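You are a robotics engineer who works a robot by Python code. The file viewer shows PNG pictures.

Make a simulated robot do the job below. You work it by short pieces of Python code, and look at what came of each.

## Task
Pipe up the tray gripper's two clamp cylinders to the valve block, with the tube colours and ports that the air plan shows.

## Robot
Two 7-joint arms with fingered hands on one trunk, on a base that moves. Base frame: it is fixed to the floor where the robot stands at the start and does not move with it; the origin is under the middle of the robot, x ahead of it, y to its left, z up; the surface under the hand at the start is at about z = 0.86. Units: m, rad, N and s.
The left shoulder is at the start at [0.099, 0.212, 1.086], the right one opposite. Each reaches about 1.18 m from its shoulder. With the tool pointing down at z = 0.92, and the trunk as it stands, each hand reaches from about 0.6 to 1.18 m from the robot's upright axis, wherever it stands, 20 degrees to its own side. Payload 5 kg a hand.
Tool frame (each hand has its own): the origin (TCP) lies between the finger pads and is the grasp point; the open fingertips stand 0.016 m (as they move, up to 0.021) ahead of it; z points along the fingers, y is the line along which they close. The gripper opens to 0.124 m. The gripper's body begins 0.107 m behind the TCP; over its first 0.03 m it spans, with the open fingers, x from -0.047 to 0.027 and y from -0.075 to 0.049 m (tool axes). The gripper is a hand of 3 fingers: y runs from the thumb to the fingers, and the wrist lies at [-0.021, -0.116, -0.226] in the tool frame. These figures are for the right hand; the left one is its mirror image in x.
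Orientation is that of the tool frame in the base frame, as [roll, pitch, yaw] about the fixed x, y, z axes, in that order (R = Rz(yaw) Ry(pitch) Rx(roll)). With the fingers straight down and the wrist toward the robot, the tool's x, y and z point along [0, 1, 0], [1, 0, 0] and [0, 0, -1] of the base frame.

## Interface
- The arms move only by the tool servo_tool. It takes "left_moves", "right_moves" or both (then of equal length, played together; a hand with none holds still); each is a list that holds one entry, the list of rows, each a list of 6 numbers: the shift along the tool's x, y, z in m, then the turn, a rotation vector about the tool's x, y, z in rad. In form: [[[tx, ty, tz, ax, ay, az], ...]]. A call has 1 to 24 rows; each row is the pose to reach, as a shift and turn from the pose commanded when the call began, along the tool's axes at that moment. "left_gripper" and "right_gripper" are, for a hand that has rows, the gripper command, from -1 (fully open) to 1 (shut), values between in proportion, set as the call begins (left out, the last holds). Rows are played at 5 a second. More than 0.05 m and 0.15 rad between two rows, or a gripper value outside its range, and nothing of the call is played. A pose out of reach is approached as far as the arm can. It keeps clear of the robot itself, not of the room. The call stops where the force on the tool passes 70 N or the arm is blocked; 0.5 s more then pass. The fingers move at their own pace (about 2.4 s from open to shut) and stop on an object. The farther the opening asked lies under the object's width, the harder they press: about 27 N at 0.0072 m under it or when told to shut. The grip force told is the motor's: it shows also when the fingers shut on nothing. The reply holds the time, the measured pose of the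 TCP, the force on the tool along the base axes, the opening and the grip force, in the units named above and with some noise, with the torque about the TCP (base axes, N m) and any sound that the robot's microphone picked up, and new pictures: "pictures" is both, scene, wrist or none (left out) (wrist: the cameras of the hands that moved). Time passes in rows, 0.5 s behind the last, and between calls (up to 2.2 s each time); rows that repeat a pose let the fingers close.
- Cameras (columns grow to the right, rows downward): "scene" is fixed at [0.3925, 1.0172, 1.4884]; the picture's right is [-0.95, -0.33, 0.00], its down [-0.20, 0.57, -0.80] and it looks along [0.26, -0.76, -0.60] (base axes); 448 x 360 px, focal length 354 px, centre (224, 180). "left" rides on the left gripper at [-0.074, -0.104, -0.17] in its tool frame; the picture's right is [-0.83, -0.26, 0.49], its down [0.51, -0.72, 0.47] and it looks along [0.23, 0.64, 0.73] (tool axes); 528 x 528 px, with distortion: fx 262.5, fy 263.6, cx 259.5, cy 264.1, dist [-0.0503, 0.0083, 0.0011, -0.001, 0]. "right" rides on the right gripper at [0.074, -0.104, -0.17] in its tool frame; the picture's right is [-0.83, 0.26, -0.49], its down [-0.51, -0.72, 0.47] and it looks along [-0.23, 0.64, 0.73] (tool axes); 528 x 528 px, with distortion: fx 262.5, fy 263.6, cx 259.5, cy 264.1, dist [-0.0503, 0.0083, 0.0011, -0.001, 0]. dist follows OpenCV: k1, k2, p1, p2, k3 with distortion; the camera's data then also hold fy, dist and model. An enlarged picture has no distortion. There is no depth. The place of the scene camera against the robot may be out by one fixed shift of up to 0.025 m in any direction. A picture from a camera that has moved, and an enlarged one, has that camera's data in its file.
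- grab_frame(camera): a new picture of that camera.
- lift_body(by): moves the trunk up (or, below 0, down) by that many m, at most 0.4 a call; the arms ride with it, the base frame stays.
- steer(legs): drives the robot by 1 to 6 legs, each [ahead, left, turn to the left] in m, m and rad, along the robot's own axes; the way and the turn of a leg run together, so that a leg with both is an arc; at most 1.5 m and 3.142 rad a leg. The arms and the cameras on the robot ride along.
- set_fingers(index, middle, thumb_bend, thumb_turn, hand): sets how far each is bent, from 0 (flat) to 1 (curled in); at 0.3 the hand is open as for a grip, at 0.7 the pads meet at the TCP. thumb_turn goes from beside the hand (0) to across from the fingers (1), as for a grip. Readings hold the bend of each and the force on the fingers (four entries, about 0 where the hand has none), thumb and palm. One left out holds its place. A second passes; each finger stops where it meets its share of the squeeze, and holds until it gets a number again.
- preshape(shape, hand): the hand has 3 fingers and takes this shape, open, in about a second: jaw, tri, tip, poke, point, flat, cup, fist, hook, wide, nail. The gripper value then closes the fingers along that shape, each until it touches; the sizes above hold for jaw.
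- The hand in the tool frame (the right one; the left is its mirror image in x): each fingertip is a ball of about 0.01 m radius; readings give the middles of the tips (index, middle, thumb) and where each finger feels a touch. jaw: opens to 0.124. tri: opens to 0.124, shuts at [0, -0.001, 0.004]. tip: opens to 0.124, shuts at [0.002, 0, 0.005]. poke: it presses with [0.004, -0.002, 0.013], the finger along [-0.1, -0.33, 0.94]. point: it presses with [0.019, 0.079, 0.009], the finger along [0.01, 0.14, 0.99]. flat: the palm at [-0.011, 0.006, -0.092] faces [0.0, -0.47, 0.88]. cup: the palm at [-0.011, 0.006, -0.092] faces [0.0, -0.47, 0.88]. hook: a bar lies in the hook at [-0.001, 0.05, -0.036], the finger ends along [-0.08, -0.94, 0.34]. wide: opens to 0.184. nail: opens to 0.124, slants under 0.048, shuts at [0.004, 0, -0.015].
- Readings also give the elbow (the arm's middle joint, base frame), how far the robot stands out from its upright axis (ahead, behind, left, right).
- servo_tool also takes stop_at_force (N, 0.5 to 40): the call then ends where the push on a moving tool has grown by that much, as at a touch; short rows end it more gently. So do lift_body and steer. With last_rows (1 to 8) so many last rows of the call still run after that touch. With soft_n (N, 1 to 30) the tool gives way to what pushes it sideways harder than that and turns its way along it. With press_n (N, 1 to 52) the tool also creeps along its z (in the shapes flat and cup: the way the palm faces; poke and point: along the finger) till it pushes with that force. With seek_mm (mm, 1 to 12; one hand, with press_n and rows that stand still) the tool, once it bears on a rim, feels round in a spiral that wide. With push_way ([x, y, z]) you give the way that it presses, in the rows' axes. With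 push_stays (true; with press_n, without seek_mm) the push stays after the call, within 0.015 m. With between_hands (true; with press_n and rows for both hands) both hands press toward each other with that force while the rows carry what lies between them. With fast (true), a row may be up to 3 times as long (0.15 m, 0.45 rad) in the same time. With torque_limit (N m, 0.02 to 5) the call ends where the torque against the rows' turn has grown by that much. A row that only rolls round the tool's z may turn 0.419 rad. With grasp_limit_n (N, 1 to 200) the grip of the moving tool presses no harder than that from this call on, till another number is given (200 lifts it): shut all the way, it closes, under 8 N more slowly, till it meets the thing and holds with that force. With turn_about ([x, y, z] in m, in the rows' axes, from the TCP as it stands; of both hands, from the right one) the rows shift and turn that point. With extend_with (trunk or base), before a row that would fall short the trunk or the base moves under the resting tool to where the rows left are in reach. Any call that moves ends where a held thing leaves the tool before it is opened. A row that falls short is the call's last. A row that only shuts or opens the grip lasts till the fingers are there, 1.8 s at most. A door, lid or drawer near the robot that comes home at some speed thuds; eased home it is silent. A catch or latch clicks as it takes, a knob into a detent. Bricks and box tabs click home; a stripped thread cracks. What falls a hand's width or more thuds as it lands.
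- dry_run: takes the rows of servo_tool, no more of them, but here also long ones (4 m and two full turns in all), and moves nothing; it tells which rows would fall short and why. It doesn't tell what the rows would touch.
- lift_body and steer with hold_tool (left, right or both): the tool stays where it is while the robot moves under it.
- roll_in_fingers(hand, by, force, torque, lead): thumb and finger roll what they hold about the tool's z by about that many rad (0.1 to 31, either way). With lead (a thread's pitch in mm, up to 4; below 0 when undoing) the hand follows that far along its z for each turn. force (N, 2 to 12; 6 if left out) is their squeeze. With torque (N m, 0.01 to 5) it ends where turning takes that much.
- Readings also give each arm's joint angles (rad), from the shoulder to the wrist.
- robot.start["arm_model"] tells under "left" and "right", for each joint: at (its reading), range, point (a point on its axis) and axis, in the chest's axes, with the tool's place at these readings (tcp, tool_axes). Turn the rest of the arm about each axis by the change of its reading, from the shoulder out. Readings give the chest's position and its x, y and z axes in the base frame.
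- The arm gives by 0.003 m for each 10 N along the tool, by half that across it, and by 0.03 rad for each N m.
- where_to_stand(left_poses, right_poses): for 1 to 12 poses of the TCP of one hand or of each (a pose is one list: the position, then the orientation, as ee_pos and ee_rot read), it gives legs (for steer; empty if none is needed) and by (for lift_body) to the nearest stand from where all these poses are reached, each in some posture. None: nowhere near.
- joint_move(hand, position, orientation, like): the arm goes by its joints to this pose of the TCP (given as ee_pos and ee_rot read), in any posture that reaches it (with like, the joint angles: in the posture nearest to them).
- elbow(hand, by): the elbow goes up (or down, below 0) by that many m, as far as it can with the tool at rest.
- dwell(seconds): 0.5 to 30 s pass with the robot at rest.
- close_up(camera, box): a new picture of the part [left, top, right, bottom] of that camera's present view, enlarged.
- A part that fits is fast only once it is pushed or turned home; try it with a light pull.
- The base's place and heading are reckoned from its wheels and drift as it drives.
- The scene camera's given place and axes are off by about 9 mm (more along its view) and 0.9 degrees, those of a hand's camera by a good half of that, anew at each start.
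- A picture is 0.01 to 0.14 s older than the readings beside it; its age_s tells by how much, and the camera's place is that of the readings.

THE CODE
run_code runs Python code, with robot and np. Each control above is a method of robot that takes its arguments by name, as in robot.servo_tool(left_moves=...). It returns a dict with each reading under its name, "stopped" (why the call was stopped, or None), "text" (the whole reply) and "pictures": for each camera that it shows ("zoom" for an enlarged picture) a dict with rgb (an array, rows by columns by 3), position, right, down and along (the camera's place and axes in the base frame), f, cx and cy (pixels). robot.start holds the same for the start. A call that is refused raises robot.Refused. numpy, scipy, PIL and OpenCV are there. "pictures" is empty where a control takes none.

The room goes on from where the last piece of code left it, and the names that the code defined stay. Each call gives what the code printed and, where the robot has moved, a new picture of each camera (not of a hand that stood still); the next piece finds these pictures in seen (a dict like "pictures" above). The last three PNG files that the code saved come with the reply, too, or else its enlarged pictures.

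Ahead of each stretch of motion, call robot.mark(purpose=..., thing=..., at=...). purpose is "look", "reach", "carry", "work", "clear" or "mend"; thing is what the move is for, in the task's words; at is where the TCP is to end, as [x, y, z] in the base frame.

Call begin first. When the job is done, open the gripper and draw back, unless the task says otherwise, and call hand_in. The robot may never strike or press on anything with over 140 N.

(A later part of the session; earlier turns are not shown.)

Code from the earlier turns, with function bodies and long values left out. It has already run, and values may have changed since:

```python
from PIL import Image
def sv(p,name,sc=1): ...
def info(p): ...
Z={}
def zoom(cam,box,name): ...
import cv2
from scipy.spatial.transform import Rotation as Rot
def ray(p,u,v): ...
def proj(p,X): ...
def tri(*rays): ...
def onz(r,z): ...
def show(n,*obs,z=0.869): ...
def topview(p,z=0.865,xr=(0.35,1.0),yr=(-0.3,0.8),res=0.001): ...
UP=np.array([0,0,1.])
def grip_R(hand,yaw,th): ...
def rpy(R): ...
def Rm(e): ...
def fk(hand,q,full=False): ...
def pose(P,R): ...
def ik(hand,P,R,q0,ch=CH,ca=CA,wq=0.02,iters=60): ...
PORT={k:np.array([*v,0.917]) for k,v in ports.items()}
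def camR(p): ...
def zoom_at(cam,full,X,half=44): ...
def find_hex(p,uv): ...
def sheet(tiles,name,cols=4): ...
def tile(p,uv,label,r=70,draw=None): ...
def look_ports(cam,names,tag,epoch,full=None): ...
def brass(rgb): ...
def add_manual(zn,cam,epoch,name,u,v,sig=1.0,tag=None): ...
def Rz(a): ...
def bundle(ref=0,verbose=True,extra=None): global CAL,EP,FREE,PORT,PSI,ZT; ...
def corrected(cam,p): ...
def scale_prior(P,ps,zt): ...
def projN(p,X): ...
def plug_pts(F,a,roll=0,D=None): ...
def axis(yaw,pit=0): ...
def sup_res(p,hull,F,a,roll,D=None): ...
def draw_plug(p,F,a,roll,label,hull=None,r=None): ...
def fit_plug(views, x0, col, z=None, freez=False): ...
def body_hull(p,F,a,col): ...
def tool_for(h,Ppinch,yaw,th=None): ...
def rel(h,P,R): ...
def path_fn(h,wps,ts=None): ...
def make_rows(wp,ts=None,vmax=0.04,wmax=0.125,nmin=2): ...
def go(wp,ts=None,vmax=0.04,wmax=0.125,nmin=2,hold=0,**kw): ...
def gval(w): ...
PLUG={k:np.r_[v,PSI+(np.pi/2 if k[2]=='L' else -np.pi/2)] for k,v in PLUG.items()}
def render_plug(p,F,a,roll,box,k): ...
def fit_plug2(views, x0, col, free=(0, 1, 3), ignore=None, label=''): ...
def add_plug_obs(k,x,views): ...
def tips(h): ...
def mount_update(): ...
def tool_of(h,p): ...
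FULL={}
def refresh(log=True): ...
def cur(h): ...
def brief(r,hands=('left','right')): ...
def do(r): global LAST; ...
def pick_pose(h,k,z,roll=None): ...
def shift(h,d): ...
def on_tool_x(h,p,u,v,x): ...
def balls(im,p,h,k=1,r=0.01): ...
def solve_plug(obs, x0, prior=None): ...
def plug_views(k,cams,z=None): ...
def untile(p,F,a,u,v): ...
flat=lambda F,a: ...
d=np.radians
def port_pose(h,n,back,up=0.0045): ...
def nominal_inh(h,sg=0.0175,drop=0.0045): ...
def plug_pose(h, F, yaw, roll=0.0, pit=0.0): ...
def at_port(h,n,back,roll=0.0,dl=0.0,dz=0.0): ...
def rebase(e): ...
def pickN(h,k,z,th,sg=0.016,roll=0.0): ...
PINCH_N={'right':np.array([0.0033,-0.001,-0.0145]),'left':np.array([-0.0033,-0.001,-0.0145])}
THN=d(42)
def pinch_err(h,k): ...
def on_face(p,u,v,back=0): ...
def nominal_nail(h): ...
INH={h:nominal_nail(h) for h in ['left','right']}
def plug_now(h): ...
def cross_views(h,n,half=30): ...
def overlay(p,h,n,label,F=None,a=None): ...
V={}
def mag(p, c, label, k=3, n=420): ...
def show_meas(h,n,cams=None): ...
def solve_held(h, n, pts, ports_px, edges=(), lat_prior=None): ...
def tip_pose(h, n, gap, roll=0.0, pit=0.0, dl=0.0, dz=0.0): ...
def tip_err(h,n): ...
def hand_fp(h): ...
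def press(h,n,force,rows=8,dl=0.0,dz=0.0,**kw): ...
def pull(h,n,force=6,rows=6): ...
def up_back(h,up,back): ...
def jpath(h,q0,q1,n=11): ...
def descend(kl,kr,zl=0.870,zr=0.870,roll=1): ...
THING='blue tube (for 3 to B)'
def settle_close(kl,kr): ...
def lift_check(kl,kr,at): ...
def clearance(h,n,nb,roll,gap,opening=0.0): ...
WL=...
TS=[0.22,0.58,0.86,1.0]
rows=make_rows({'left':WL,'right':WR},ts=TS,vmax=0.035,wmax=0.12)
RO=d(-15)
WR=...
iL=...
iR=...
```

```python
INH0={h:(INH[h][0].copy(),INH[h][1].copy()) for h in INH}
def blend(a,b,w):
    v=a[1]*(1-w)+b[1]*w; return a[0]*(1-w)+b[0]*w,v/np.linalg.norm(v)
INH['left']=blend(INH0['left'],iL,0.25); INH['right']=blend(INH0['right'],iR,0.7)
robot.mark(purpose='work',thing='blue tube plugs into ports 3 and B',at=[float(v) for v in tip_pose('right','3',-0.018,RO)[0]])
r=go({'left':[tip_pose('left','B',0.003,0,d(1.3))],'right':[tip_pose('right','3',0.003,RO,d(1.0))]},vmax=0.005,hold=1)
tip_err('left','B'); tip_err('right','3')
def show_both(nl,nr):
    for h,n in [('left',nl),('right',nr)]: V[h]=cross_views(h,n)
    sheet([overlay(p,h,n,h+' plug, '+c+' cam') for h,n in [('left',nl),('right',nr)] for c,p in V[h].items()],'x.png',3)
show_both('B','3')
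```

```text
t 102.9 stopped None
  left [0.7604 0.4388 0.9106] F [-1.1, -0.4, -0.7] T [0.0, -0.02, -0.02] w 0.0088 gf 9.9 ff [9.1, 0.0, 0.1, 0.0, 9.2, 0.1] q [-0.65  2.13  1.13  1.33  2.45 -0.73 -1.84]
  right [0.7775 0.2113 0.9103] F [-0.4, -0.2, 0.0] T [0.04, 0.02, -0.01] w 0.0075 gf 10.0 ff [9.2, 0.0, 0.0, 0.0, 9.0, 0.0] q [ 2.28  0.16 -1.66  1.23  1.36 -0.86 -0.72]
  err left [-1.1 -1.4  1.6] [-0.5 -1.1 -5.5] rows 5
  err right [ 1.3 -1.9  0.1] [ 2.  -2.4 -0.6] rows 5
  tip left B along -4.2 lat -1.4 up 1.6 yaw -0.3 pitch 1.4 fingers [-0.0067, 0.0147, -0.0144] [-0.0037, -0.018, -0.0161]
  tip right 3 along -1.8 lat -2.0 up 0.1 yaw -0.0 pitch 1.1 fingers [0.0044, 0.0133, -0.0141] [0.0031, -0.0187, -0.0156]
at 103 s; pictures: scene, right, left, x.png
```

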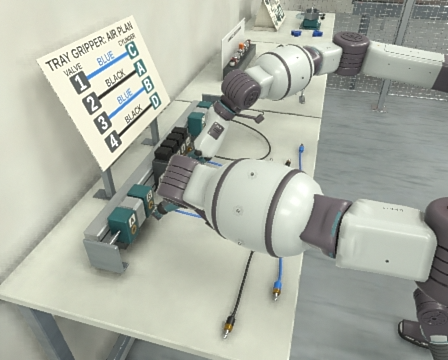

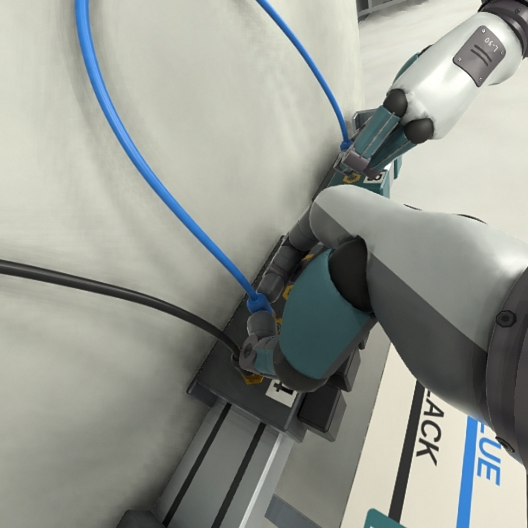

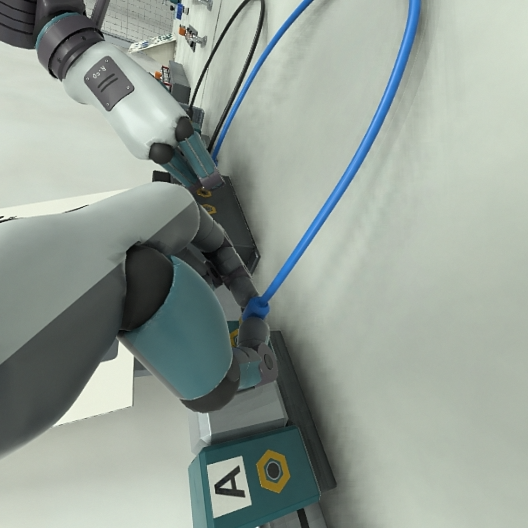

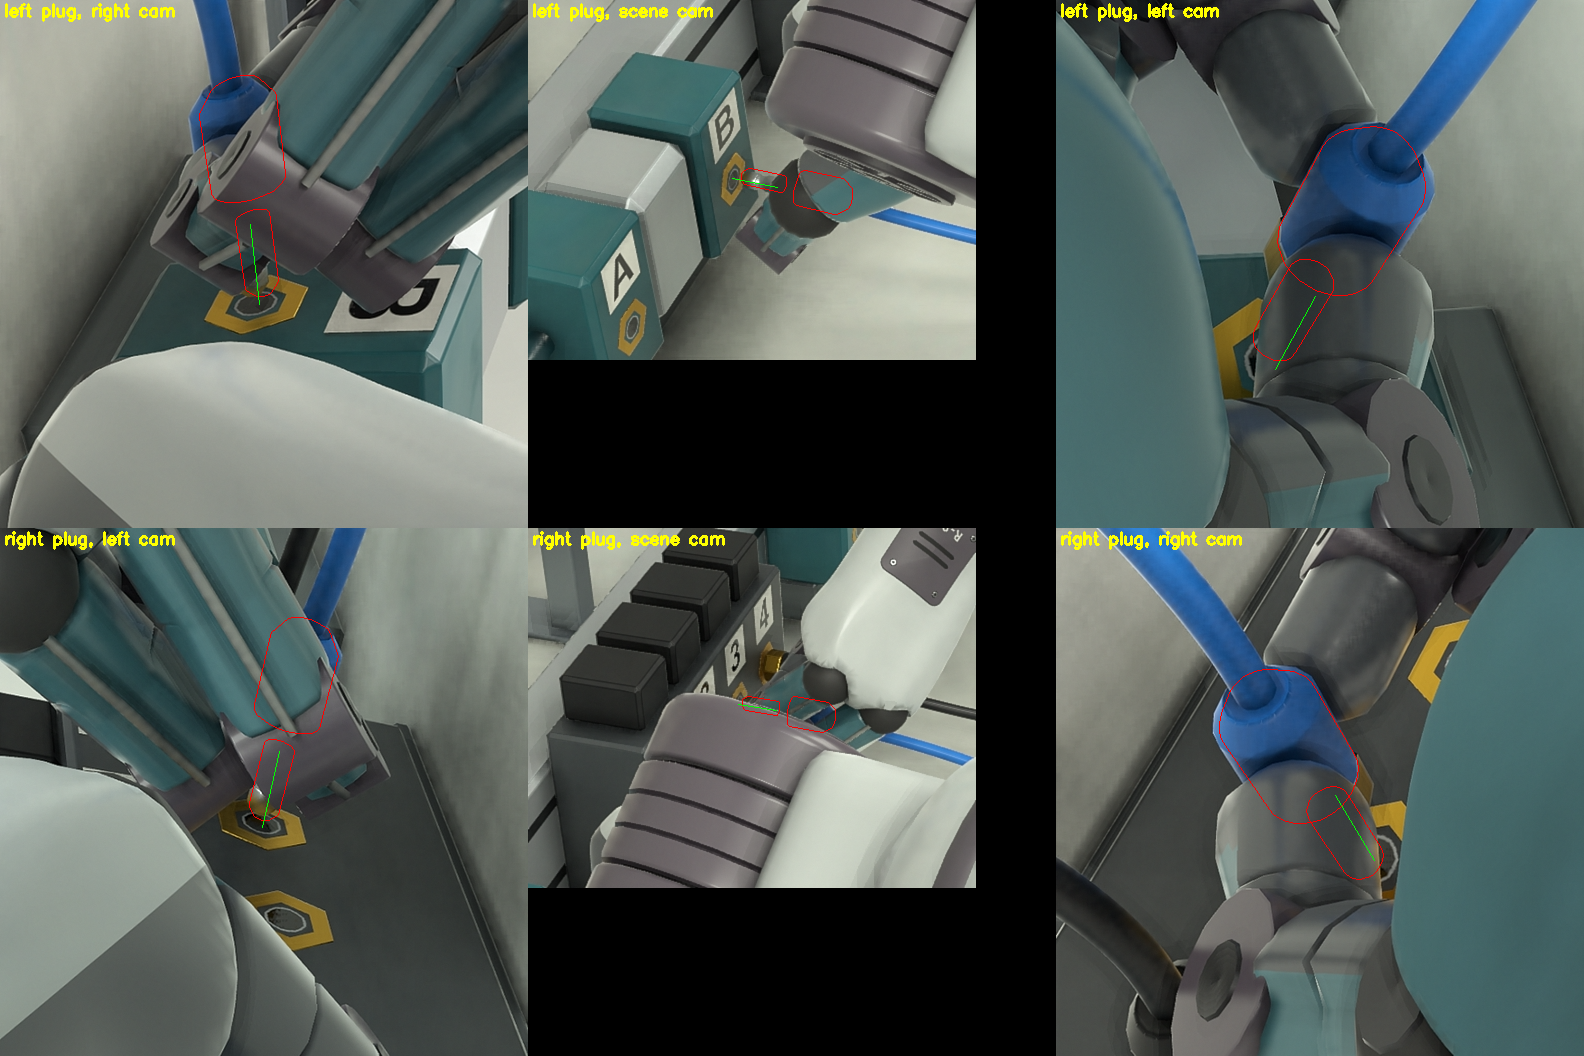

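```python
LAT=axis(PSI+np.pi/2); FWD=axis(PSI)
def start_in(cl,cr,force=6):
    # c=(forward to the face, lat, up) in mm
    W={}
    for h,c in [('left',cl),('right',cr)]:
        if c is None: continue
        side=(LAT*c[1]+UP*c[2])/1000
        W[h]=[shift(h,side+FWD*max(0,c[0]-1.2)/1000),shift(h,side+FWD*(c[0]+6.5)/1000)]
    return go(W,ts=[0.35,1.0],vmax=0.0022,stop_at_force=force)
r=start_in((3.5,1.0,-0.3),(2.5,1.7,-0.5))
for h,n in [('left','B'),('right','3')]: tip_err(h,n); hand_fp(h)
```

```text
t 104.9 stopped stopped in row 7 (right hand): the held thing left the tool; the commanded pose is now the measured one
  left [0.768  0.4404 0.9094] F [0.0, 1.6, -0.1] T [0.02, 0.02, 0.02] w 0.0087 gf 10.0 ff [8.7, 0.1, 0.0, 0.0, 9.7, 0.0] q [-0.67  2.15  1.14  1.29  2.46 -0.74 -1.86]
  right [0.7852 0.2146 0.9079] F [-0.6, 0.3, -0.3] T [0.01, -0.03, 0.02] w 0.0 gf 4.5 ff [0.1, 0.0, 0.1, 0.0, 0.1, 0.0] q [ 2.28  0.15 -1.65  1.19  1.37 -0.86 -0.74]
  err left [-2.3 -0.1 -0.9] [-2.6  1.8 -0.3] rows 7
  err right [-1.2  1.  -1.8] [ 0.1  2.5 -0.6] rows 7
  tip left B along 3.5 lat -0.4 up 0.3 yaw -0.3 pitch 1.2 fingers [-0.0067, 0.0147, -0.0144] [-0.0028, -0.0185, -0.0157]
  F along 0.1 lat 1.6 up -0.1
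  tip right 3 along 6.0 lat 0.8 up -2.2 yaw -0.1 pitch 1.0 fingers [0.0071, 0.0075, -0.0144] [0.0032, -0.0109, -0.0153]
  F along -0.6 lat 0.3 up -0.3
at 105 s; pictures: scene, right, left
```

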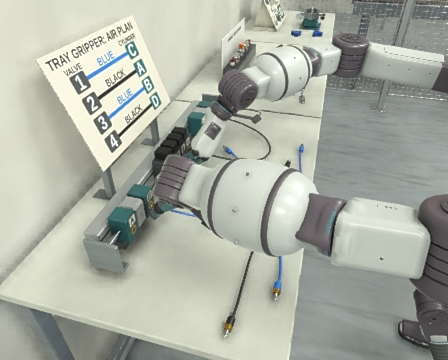

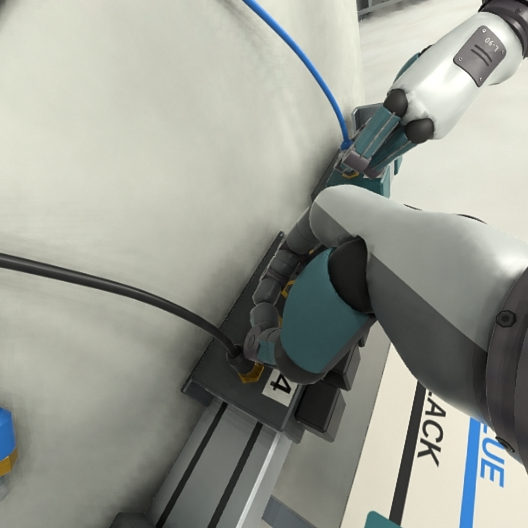

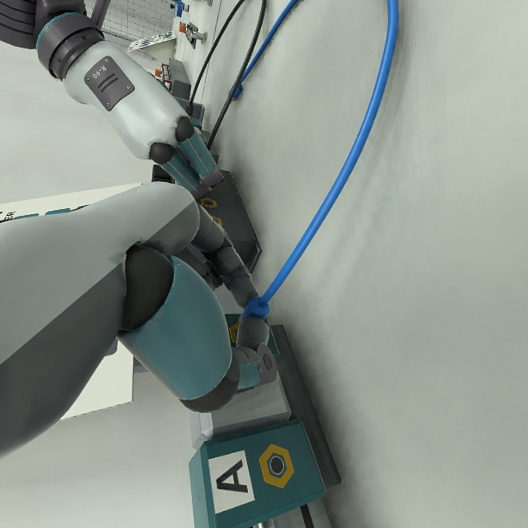

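```python
robot.mark(purpose='work',thing='blue tube plug into port B',at=[float(v) for v in tip_pose('left','B',-0.018)[0]])
r=go({'left':[shift('left',FWD*0.0045+LAT*0.0007)]},vmax=0.002,stop_at_force=7,grasp_limit_n=17)
e=tip_err('left','B'); hand_fp('left')
def seat(h,n,dl=0.0,dz=0.0):
    r=press(h,n,22,rows=9,dl=dl,dz=dz,grasp_limit_n=200)
    if 'snap' in r['text']:
        robot.mark(purpose='work',thing='plug in port %s (pull test)'%n,at=[float(v) for v in cur(h)[0]])
        r=pull(h,n,5)
    return r
if r['stopped'] is None or e[0]>5.5: r=seat('left','B')
p=zoom('scene',[200,120,300,200],'a'); p=zoom('left',[200,30,300,130],'b')
```

```text
t 106.1 stopped None
  left [0.7709 0.441  0.9094] F [-4.1, 0.3, -0.8] T [-0.02, -0.05, 0.05] w 0.0093 gf 17.4 ff [12.5, 0.0, 0.0, 0.0, 13.3, 0.0] q [-0.67  2.15  1.14  1.28  2.47 -0.74 -1.87]
  right [0.7849 0.2148 0.9083] F [-0.4, -1.1, -0.5] T [0.0, -0.01, -0.03] w 0.0 gf 22.5 ff [0.0, 0.0, 0.0, 0.0, 0.0, 0.0] q [ 2.28  0.15 -1.65  1.19  1.37 -0.86 -0.74]
  err left [-1.6 -0.4 -0. ] [ 2.  -1.8 -0.9] rows 3
  tip left B along 6.4 lat 0.0 up 0.4 yaw -0.4 pitch 1.4 fingers [-0.0067, 0.0147, -0.0144] [-0.0028, -0.0185, -0.0157]
  F along -4.1 lat 0.6 up -0.8
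t 108.3 stopped None
  left [0.7824 0.441  0.9105] F [-19.0, -5.5, -2.9] T [0.09, -0.06, -0.03] w 0.0074 gf 27.9 ff [49.2, 0.1, 0.0, 0.0, 27.1, 0.0] q [-0.69  2.18  1.16  1.23  2.48 -0.77 -1.88]
  right [0.7837 0.2146 0.9098] F [0.4, 1.0, -0.4] T [0.0, -0.02, -0.01] w 0.0 gf 21.9 ff [0.1, 0.0, 0.0, 0.0, 0.1, 0.0] q [ 2.28  0.15 -1.65  1.19  1.37 -0.86 -0.74]
  > heard: snap
  tip left B along 17.9 lat -0.8 up 1.4 yaw -0.5 pitch 1.1 fingers [-0.0059, 0.0127, -0.0148] [-0.0035, -0.0178, -0.0159]
  F along -19.3 lat -4.3 up -2.9
t 109.7 stopped None
  left [0.7786 0.4415 0.91  ] F [6.3, -0.4, 0.3] T [-0.07, 0.07, 0.01] w 0.0052 gf 27.0 ff [24.8, 0.0, 0.0, 0.0, 21.4, 0.0] q [-0.68  2.17  1.15  1.25  2.47 -0.76 -1.87]
  right [0.7856 0.2151 0.9074] F [-0.1, 0.4, 0.7] T [0.03, 0.01, 0.03] w 0.0 gf 22.0 ff [0.0, 0.0, 0.0, 0.0, 0.1, 0.0] q [ 2.28  0.15 -1.65  1.19  1.37 -0.86 -0.74]
  tip left B along 14.1 lat 0.0 up 0.9 yaw -0.3 pitch 1.2 fingers [-0.0052, 0.013, -0.015] [-0.0019, -0.0172, -0.0143]
  F along 6.3 lat -0.8 up 0.3
at 110 s; pictures: scene, left, a.png, b.png
```

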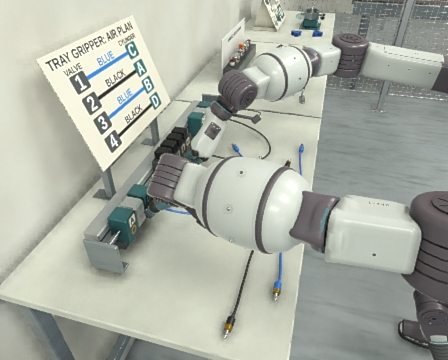

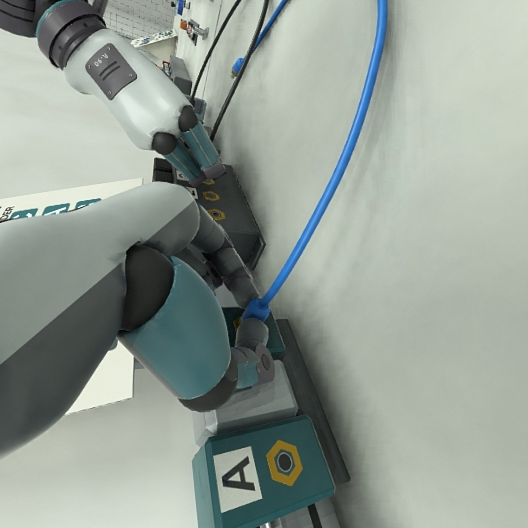

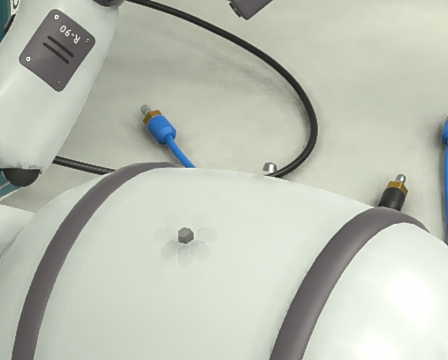

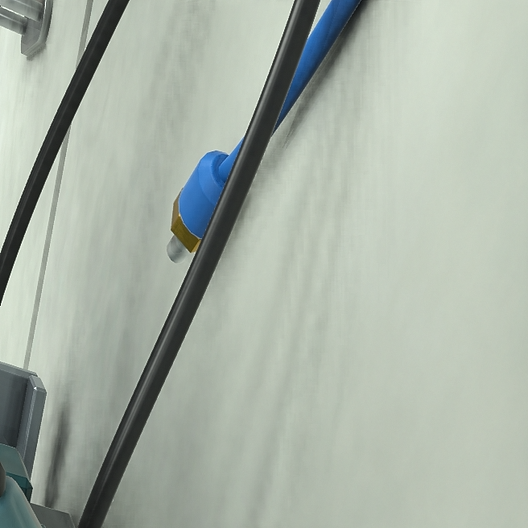

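```python
from scipy.ndimage import distance_transform_edt, map_coordinates
from scipy.interpolate import CubicSpline
def projD(p,X):
    dd=np.asarray(X)-p['position']; z=dd@p['along']; x=dd@p['right']/z; y=dd@p['down']/z
    if p.get('dist') is not None:
        k1,k2,p1,p2,k3=p['dist']; r2=x*x+y*y; f=1+k1*r2+k2*r2*r2
        x,y=x*f+2*p1*x*y+p2*(r2+2*x*x), y*f+p1*(r2+2*y*y)+2*p2*x*y
    return np.stack([p['cx']+p['f']*x-0.5,p['cy']+p.get('fy',p['f'])*y-0.5],-1),z
def bluemask(p):
    a=np.asarray(p['rgb']).astype(float); return ((a[...,2]-a[...,0])>45)&((a[...,2]-a[...,1])>22)
def centre_pts(m,step=6):
    dt=distance_transform_edt(m); mx=cv2.dilate(dt.astype(np.float32),np.ones((3,3))); yy,xx=np.nonzero((dt>=mx-0.3)&(dt>0.9)); return np.c_[xx,yy].astype(float)
PL_=corrected('left',FULL['left']); PR_=corrected('right',FULL['right'])
cl=centre_pts(bluemask(PL_)); cr=centre_pts(bluemask(PR_))
cl=cl[(cl[:,0]>275)&(cl[:,0]+cl[:,1]*0.0>300)|((cl[:,1]>200)&(cl[:,0]>275))]; cr=cr[(cr[:,0]>230)&(cr[:,1]<135)]
RL=[ray(PL_,u+.5,v+.5) for u,v in cl]; RR=[ray(PR_,u+.5,v+.5) for u,v in cr]
DL=np.array([r[1] for r in RL]); DR=np.array([r[1] for r in RR]); b=RR[0][0]-RL[0][0]
pts=[]
for i in np.argsort(-cr[:,1])[::12]:
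    nn=np.cross(b,DR[i]); nn/=np.linalg.norm(nn); j=np.argmin(np.abs(DL@nn)); X,e=tri(RL[j],RR[i]); pts.append(X); print(cr[i],cl[j],X,np.round(e[0],4))
X=onz(ray(corrected('scene',Z['a']),149,114),ZT); X2=onz(ray(corrected('scene',Z['a']),170,140),ZT); X3=onz(ray(corrected('scene',Z['a']),192,166),0.864); print('plug',X,X2,X3,np.degrees(np.arctan2(*(X-X2)[1::-1])))
for u,v in [(385,0),(380,60),(360,130)]: print('blue on table?',onz(ray(PL_,u,v),0.864),onz(ray(PL_,u,v),0.88))
for u,v in [(286,0),(270,22)]: print('blue far',onz(ray(PL_,u,v),0.864))
for u,v in [(60,160),(280,175),(312,130),(280,70),(200,25)]: print('black',onz(ray(corrected('scene',Z['a']),u,v),0.875))
```

```text
[343. 133.] [278. 283.] [0.7332 0.4409 0.9088] 0.0
[335. 115.] [296. 253.] [0.7102 0.4348 0.9043] 0.0
[318.  90.] [324. 201.] [0.6791 0.4208 0.8953] 0.0002
[301.  70.] [344. 158.] [0.6563 0.4071 0.8877] 0.0002
[291.  59.] [354. 133.] [0.6442 0.3985 0.884 ] 0.0001
[282.  50.] [360. 114.] [0.635  0.3909 0.8811] 0.0002
[273.  42.] [366.  96.] [0.6267 0.3835 0.8782] 0.0001
[259.  30.] [372.  72.] [0.6153 0.3722 0.8744] 0.0
[246.  18.] [377.  50.] [0.605  0.3623 0.8717] 0.0001
[237.  10.] [380.  37.] [0.5987 0.356  0.8699] 0.0
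plug [0.7057 0.0305 0.8672] [0.6795 0.0603 0.8672] [0.6553 0.0837 0.864 ] -48.67688096448938
blue on table? [0.5803 0.3327 0.864 ] [0.5843 0.3572 0.88  ]
blue on table? [0.6082 0.3588 0.864 ] [0.6088 0.3801 0.88  ]
blue on table? [0.6458 0.3774 0.864 ] [0.6418 0.3965 0.88  ]
blue far [0.5963 0.1543 0.864 ]
blue far [0.6207 0.1232 0.864 ]
black [0.7422 0.1241 0.875 ]
black [0.5886 0.0902 0.875 ]
black [0.5815 0.0239 0.875 ]
black [ 0.626  -0.0543  0.875 ]
black [ 0.7063 -0.1041  0.875 ]
at 110 s; pictures: none, as the robot has not moved
```

```python
def pinch_pose(h,P,yaw,th=None,roll=0.0):
    R=Rot.from_rotvec(axis(yaw)*roll*(-1 if h=='left' else 1)).as_matrix()@grip_R(h,yaw,THN if th is None else th); return np.array(P,float)-R@PINCH_N[h],R
WL=[shift('left',-FWD*0.012),pinch_pose('left',(0.728,0.4395,0.906),d(10),d(38)),pinch_pose('left',(0.70,0.431,0.886),d(22),d(36))]
WR=[shift('right',UP*0.04-FWD*0.02+LAT*0.005),pinch_pose('right',(0.69,0.2,0.98),d(-25),None,d(-5)),pinch_pose('right',(0.60,0.17,0.965),d(-68))]
rows=make_rows({'left':WL,'right':WR},ts=[0.25,0.6,1.0],vmax=0.03,wmax=0.12)
rl=rows['left_moves'][0]; rr=rows['right_moves'][0]; print(len(rl))
print(robot.dry_run(left_moves=[rl[1::2]+[rel('left',*pinch_pose('left',(0.63,0.56,0.892),d(15),d(36)))]])['text'])
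print(robot.dry_run(right_moves=[rr[1::2]+[rel('right',*pinch_pose('right',(0.585,0.21,0.872),d(-80))),rel('right',*pinch_pose('right',(0.585,0.21,0.91),d(-85)))]])['text'])
```

```text
20
every row is in reach
left fingertips at the last pose, as now bent (base frame): [[0.631, 0.547, 0.89], [0.61, 0.557, 0.947], [0.626, 0.577, 0.893]]
every row is in reach
right fingertips at the last pose, as now bent (base frame): [[0.592, 0.212, 0.909], [0.581, 0.235, 0.964], [0.577, 0.21, 0.914]]
at 110 s; pictures: scene
```

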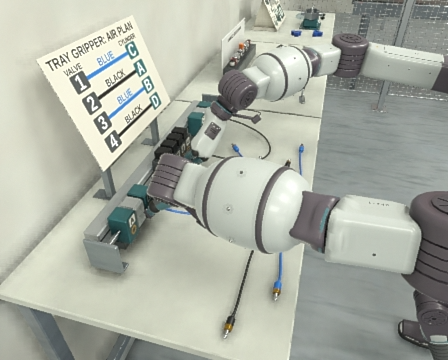

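```python
robot.mark(purpose='mend',thing='blue tube, loose end under the black loop',at=[float(v) for v in WL[-1][0]])
r=go({'left':WL,'right':WR},ts=[0.25,0.6,1.0],vmax=0.03,wmax=0.12,left_gripper=gval(0.028),right_gripper=gval(0.026))
print(tips('left'))
p=zoom('left',[190,220,330,380],'b')
Image.fromarray(topview(corrected('right',FULL['right']),z=0.866)).save('top_right.png')
```

```text
t 114.2 stopped None
  left [0.7094 0.4337 0.8777] F [-0.7, 0.4, 0.7] T [-0.02, 0.0, -0.02] w 0.0286 gf 0.1 ff [0.1, 0.1, 0.0, 0.1, 0.2, 0.1] q [-0.38  2.11  0.73  1.63  2.06 -0.36 -1.15]
  right [0.606  0.1585 0.9579] F [-0.5, -0.1, -0.8] T [0.01, 0.01, 0.02] w 0.0262 gf 0.1 ff [0.0, 0.0, 0.0, 0.1, 0.1, 0.0] q [ 2.41  0.11 -1.7   1.67  0.88 -1.74  0.88]
  err left [-1.4 -0.6  1.5] [-6.3 -1.1 -2.1] rows 20
  err right [ 0.5 -0.6  1.5] [0.1 0.3 1.9] rows 20
[[0.7068 0.4075 0.8868]
 [0.6871 0.4299 0.9319]
 [0.6891 0.4522 0.8889]]
at 114 s; pictures: scene, right, left, b.png, top_right.png
```

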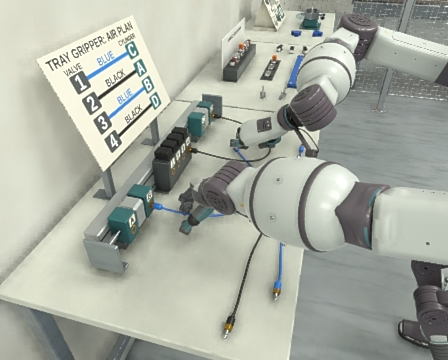

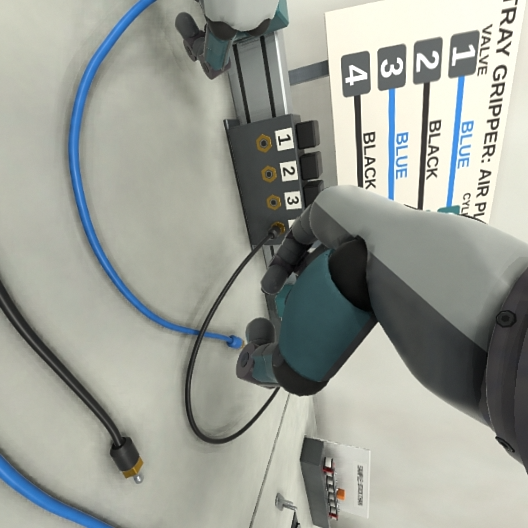

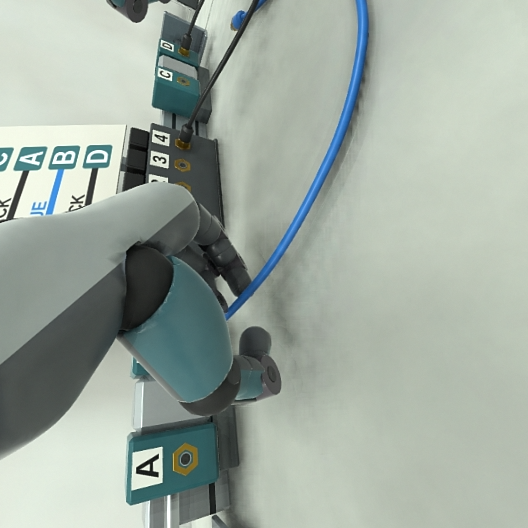

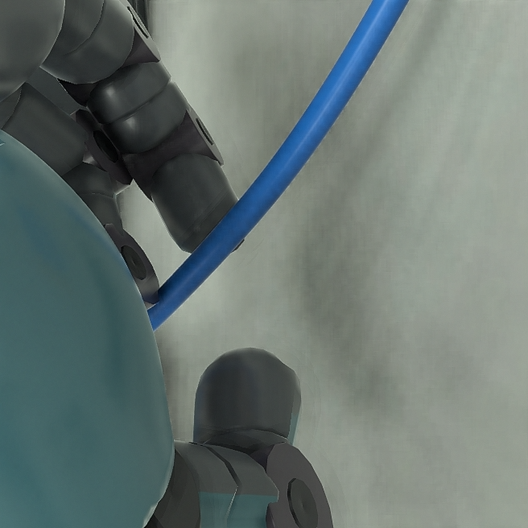

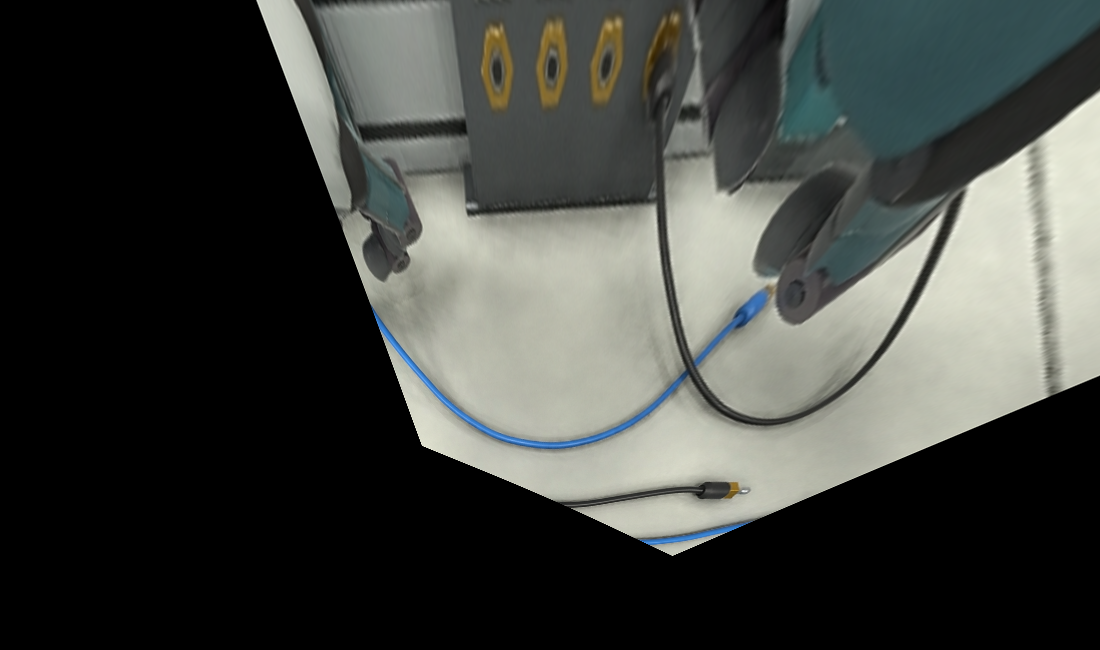

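```python
p=zoom('scene',[135,185,195,233],'a')
robot.mark(purpose='mend',thing='blue tube, draw the loose end out',at=[float(v) for v in pinch_pose('left',(0.635,0.53,0.892),d(18),d(36))[0]])
r=go({'left':[shift('left',[0,0,0])]},hold=1,left_gripper=1.0,grasp_limit_n=8)
print(r['left_fingertips'])
if r['left_grip_width']<0.003:
    r=go({'left':[pinch_pose('left',(0.665,0.46,0.888),d(22),d(36)),pinch_pose('left',(0.635,0.53,0.892),d(18),d(36))]},vmax=0.009,stop_at_force=5)
Image.fromarray(topview(corrected('right',FULL['right']),z=0.866)).save('top_right.png')
```

```text
t 116.3 stopped None
  left [0.7095 0.4337 0.8779] F [-0.3, 0.1, -0.6] T [-0.03, 0.02, -0.02] w 0.0 gf 7.9 ff [0.0, 0.0, 0.0, 0.0, 0.0, 0.0] q [-0.38  2.11  0.73  1.63  2.07 -0.37 -1.15]
  right [0.6063 0.1583 0.958 ] F [-0.9, 0.2, -0.2] T [0.01, 0.0, 0.03] w 0.0262 gf 0.1 ff [0.0, 0.1, 0.0, 0.0, 0.1, 0.1] q [ 2.41  0.11 -1.7   1.67  0.88 -1.74  0.87]
  err left [ 0.1 -0.   0.2] [ 0.3  0.  -0.3] rows 3
[[-0.0049, 0.007, -0.0143], [0.0139, -0.0045, -0.0569], [-0.0016, -0.009, -0.0153]]
t 121.7 stopped stopped in row 16 (left hand): the force on the tool changed by as much as was asked; the commanded pose now lies on the row's line, as far along as the tool got
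  left [0.6476 0.5204 0.8812] F [1.3, -1.3, -0.8] T [0.01, 0.06, 0.07] w 0.0 gf 7.5 ff [0.0, 0.0, 0.0, 0.0, 0.0, 0.0] q [-0.32  1.89  0.75  1.67  2.13 -0.52 -1.4 ]
  right [0.6063 0.1584 0.9579] F [-0.5, -0.2, -0.6] T [0.01, 0.0, 0.0] w 0.0262 gf 0.0 ff [0.1, 0.0, 0.0, 0.0, 0.1, 0.0] q [ 2.41  0.11 -1.7   1.67  0.88 -1.74  0.87]
  err left [  1.7 -12.1  -1. ] [ 8.5  2.6 21.9] rows 17
at 122 s; pictures: scene, left, a.png, top_right.png
```

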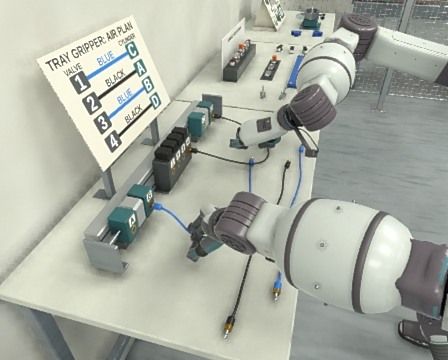

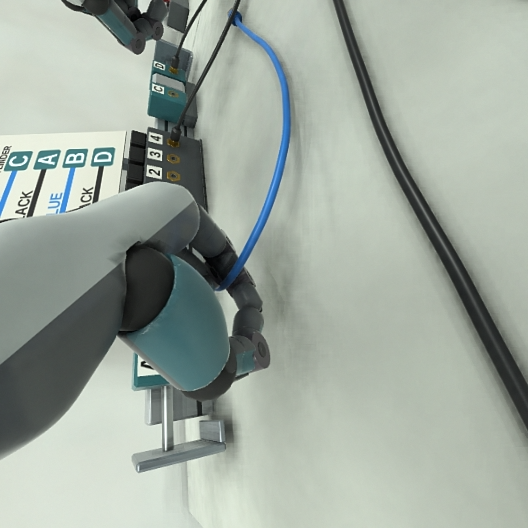

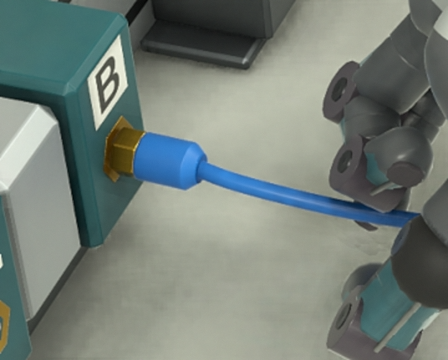

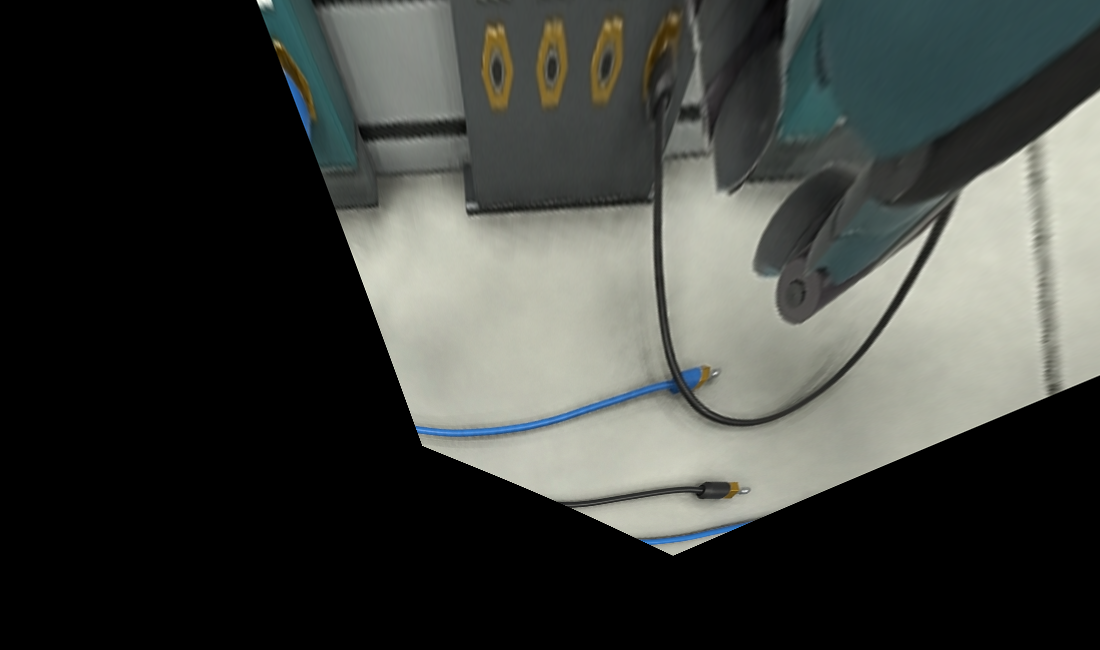

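```python
p=zoom('scene',[145,195,235,267],'a')
p=zoom('left',[185,220,290,325],'b')
p=zoom('right',[140,280,260,400],'c')
```

```text
at 124 s; pictures: a.png, b.png, c.png
```

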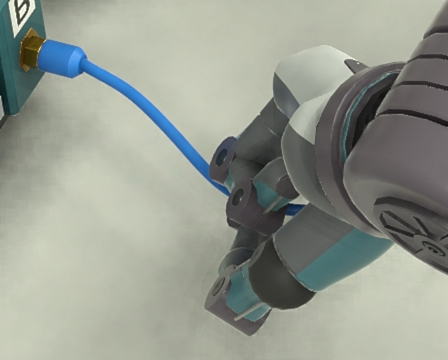

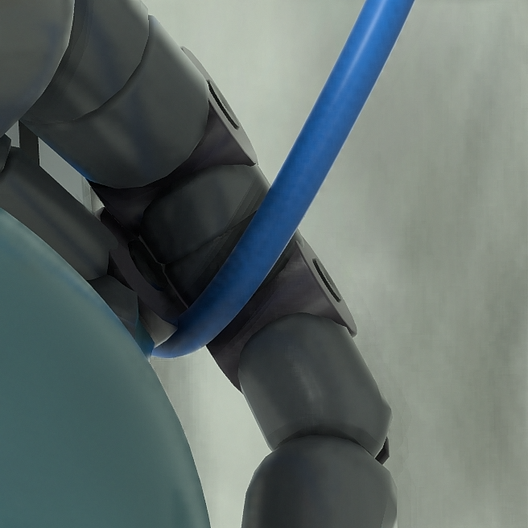

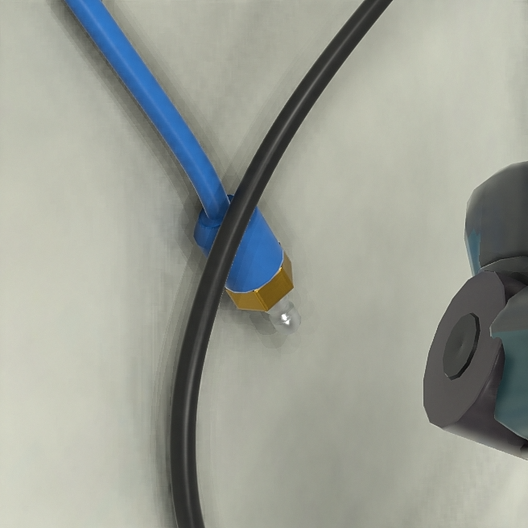

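```python
W=[pinch_pose('left',(0.64,0.535,0.925),d(18),d(36)),pinch_pose('left',(0.635,0.575,0.945),d(15),d(36))]
robot.mark(purpose='mend',thing='blue tube, draw the loose end out',at=[float(v) for v in W[-1][0]])
r=go({'left':W},vmax=0.009,stop_at_force=6)
Image.fromarray(topview(corrected('right',FULL['right']),z=0.866)).save('top_right.png')
p=zoom('scene',[145,185,245,265],'a')
```

```text
t 127.1 stopped stopped in row 8 (left hand): the force on the tool changed by as much as was asked; the commanded pose now lies on the row's line, as far along as the tool got
  left [0.6533 0.5437 0.9191] F [4.1, -4.1, -0.7] T [0.13, 0.13, 0.12] w 0.0 gf 8.1 ff [0.0, 0.1, 0.0, 0.1, 0.0, 0.0] q [-0.3   1.87  0.81  1.6   2.2  -0.64 -1.49]
  right [0.6056 0.1567 0.9585] F [0.4, -0.6, 0.3] T [0.0, -0.01, 0.06] w 0.0262 gf 0.1 ff [0.0, 0.0, 0.1, 0.1, 0.0, 0.0] q [ 2.41  0.11 -1.7   1.67  0.88 -1.74  0.87]
  err left [  7.3 -33.3 -16.1] [ 1.4 -0.5 43.7] rows 12
at 128 s; pictures: scene, left, top_right.png, a.png
```

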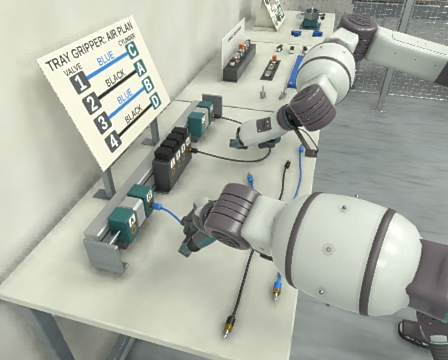

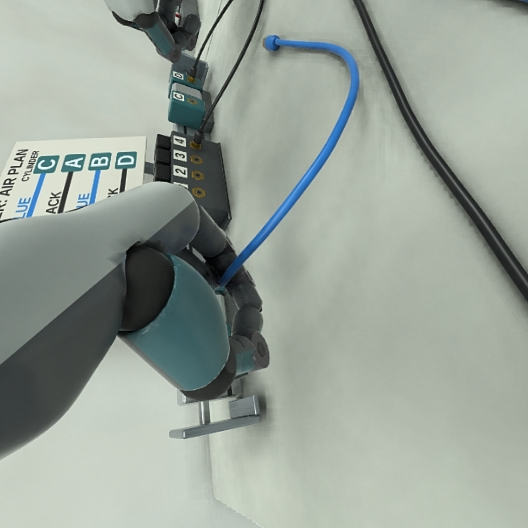

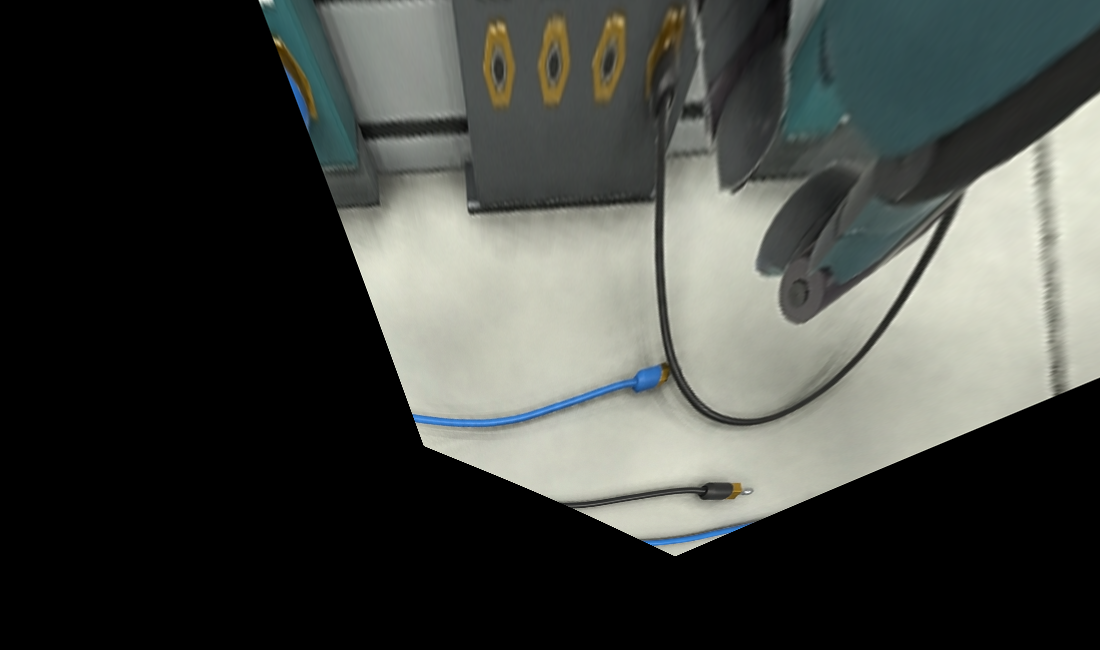

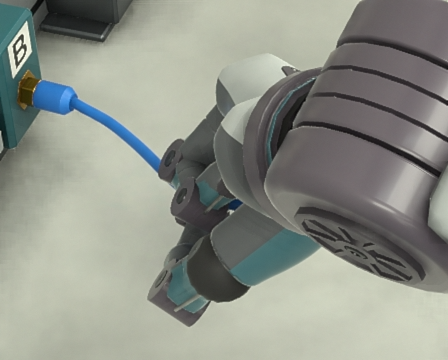

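```python
P,R=cur('left'); c0=P+R@PINCH_N['left']; print(c0)
W=[pinch_pose('left',c0+[0.02,0.008,0.002],d(11),d(36)),pinch_pose('left',c0+[0.055,0.034,0.004],d(0),d(36))]
robot.mark(purpose='mend',thing='blue tube, draw the loose end out',at=[float(v) for v in W[-1][0]])
r=go({'left':W},vmax=0.009,stop_at_force=8)
Image.fromarray(topview(corrected('right',FULL['right']),z=0.866)).save('top_right.png')
p=zoom('scene',[135,185,235,265],'a')
```

```text
[0.6424 0.5413 0.9289]
t 130.8 stopped None
  left [0.7049 0.5719 0.9233] F [0.9, -2.5, -1.3] T [0.07, 0.0, 0.02] w 0.0 gf 8.0 ff [0.0, 0.0, 0.0, 0.1, 0.0, 0.1] q [-0.56  2.03  1.02  1.18  2.61 -1.   -2.08]
  right [0.6054 0.1567 0.9588] F [-0.2, -0.1, 1.0] T [0.0, -0.04, -0.01] w 0.0262 gf 0.1 ff [0.0, 0.0, 0.0, 0.0, 0.0, 0.0] q [ 2.41  0.11 -1.7   1.67  0.88 -1.74  0.87]
  err left [-3.6 -2.4  0.2] [ -3.4   2.  -12.6] rows 10
at 131 s; pictures: scene, left, top_right.png, a.png
```

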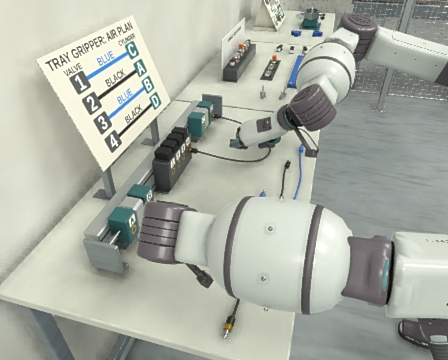

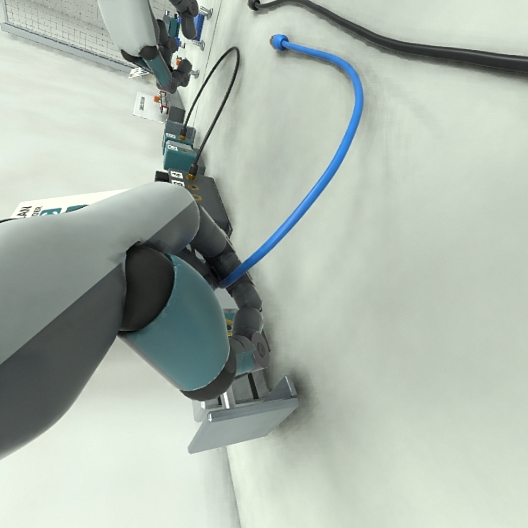

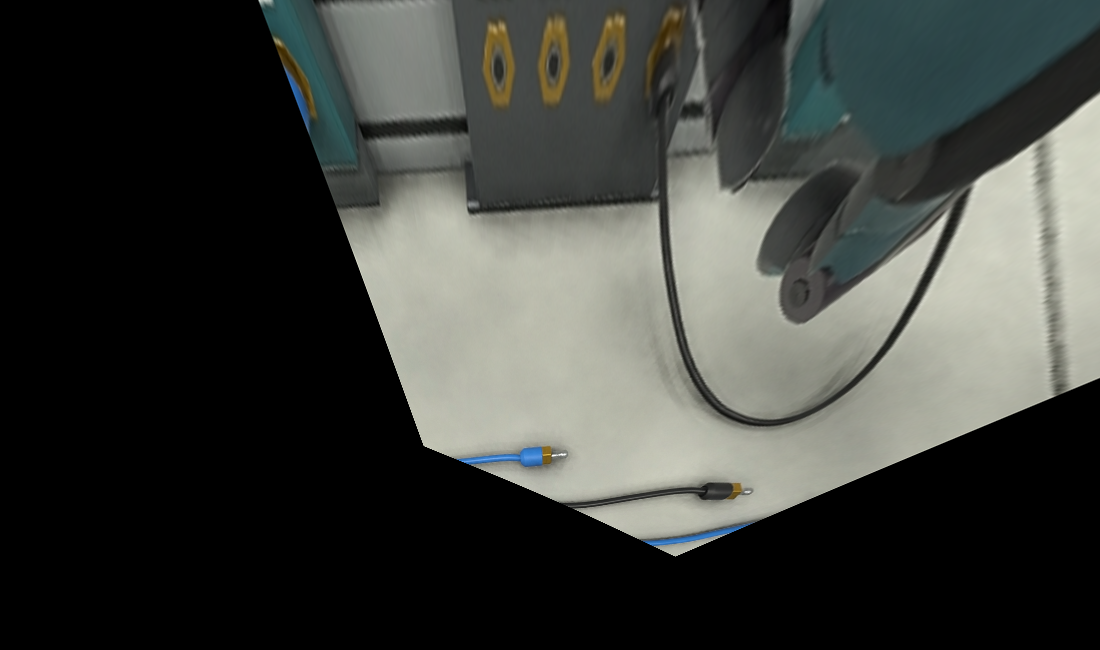

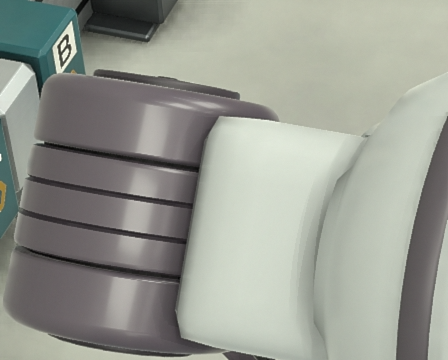

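```python
PLUG['B1R']=np.array([0.545,0.248,d(-86)])
vs=plug_views('B1R',['right','left'])
x,c,t=fit_plug2(vs,[*PLUG['B1R'],0,ZT,0],'B',free=(0,1,2,3)); print('B1R',x,np.degrees(x[2])); sheet(t,'fit.png',2); PLUG['B1R']=x[:3].copy()
W=[pickN('right','B1R',0.94,THN,0.0,d(1)),pickN('right','B1R',0.908,THN,0.015,d(1))]
rows=make_rows({'right':W},vmax=0.022,wmax=0.1)['right_moves'][0]
t=robot.dry_run(right_moves=[rows+[rel('right',*pickN('right','B1R',0.869,THN,0.015,d(1)))]])['text']; print(t)
if 'every row' in t:
    robot.mark(purpose='mend',thing='blue tube, loose plug',at=[float(v) for v in pickN('right','B1R',0.872,THN,0.015)[0]])
    r=go({'right':W},vmax=0.022,wmax=0.1)
    vs=plug_views('B1R',['right','left'])
    x,c,t=fit_plug2(vs[:1],[*PLUG['B1R'],0,ZT,0],'B',free=(0,1,2,3)); print('B1R',x,np.degrees(x[2])); sheet(t,'fit2.png',1)
```

```text
B1R [ 0.5438  0.2509 -1.4454  0.9902  0.8672  0.    ] -82.8159586918844
every row is in reach
right fingertips at the last pose, as now bent (base frame): [[0.567, 0.27, 0.868], [0.537, 0.282, 0.91], [0.52, 0.265, 0.87]]
t 136.6 stopped None
  left [0.7046 0.572  0.9236] F [1.2, -2.4, -1.0] T [0.07, 0.05, 0.03] w 0.0 gf 8.3 ff [0.0, 0.0, 0.1, 0.0, 0.0, 0.1] q [-0.57  2.03  1.02  1.18  2.61 -1.   -2.09]
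  right [0.5475 0.2553 0.8982] F [-0.4, 0.1, -0.2] T [-0.03, -0.02, 0.01] w 0.0262 gf 0.0 ff [0.0, 0.0, 0.1, 0.0, 0.0, 0.0] q [ 2.32 -0.17 -1.74  1.45  0.94 -1.94  1.14]
  err right [ 2.9  1.4 -1.3] [1.4 5.5 1.8] rows 8
B1R [ 0.5463  0.2512 -1.4703  0.2108  0.8672  0.    ] -84.24109824980106
at 137 s; pictures: scene, right, fit.png, fit2.png
```

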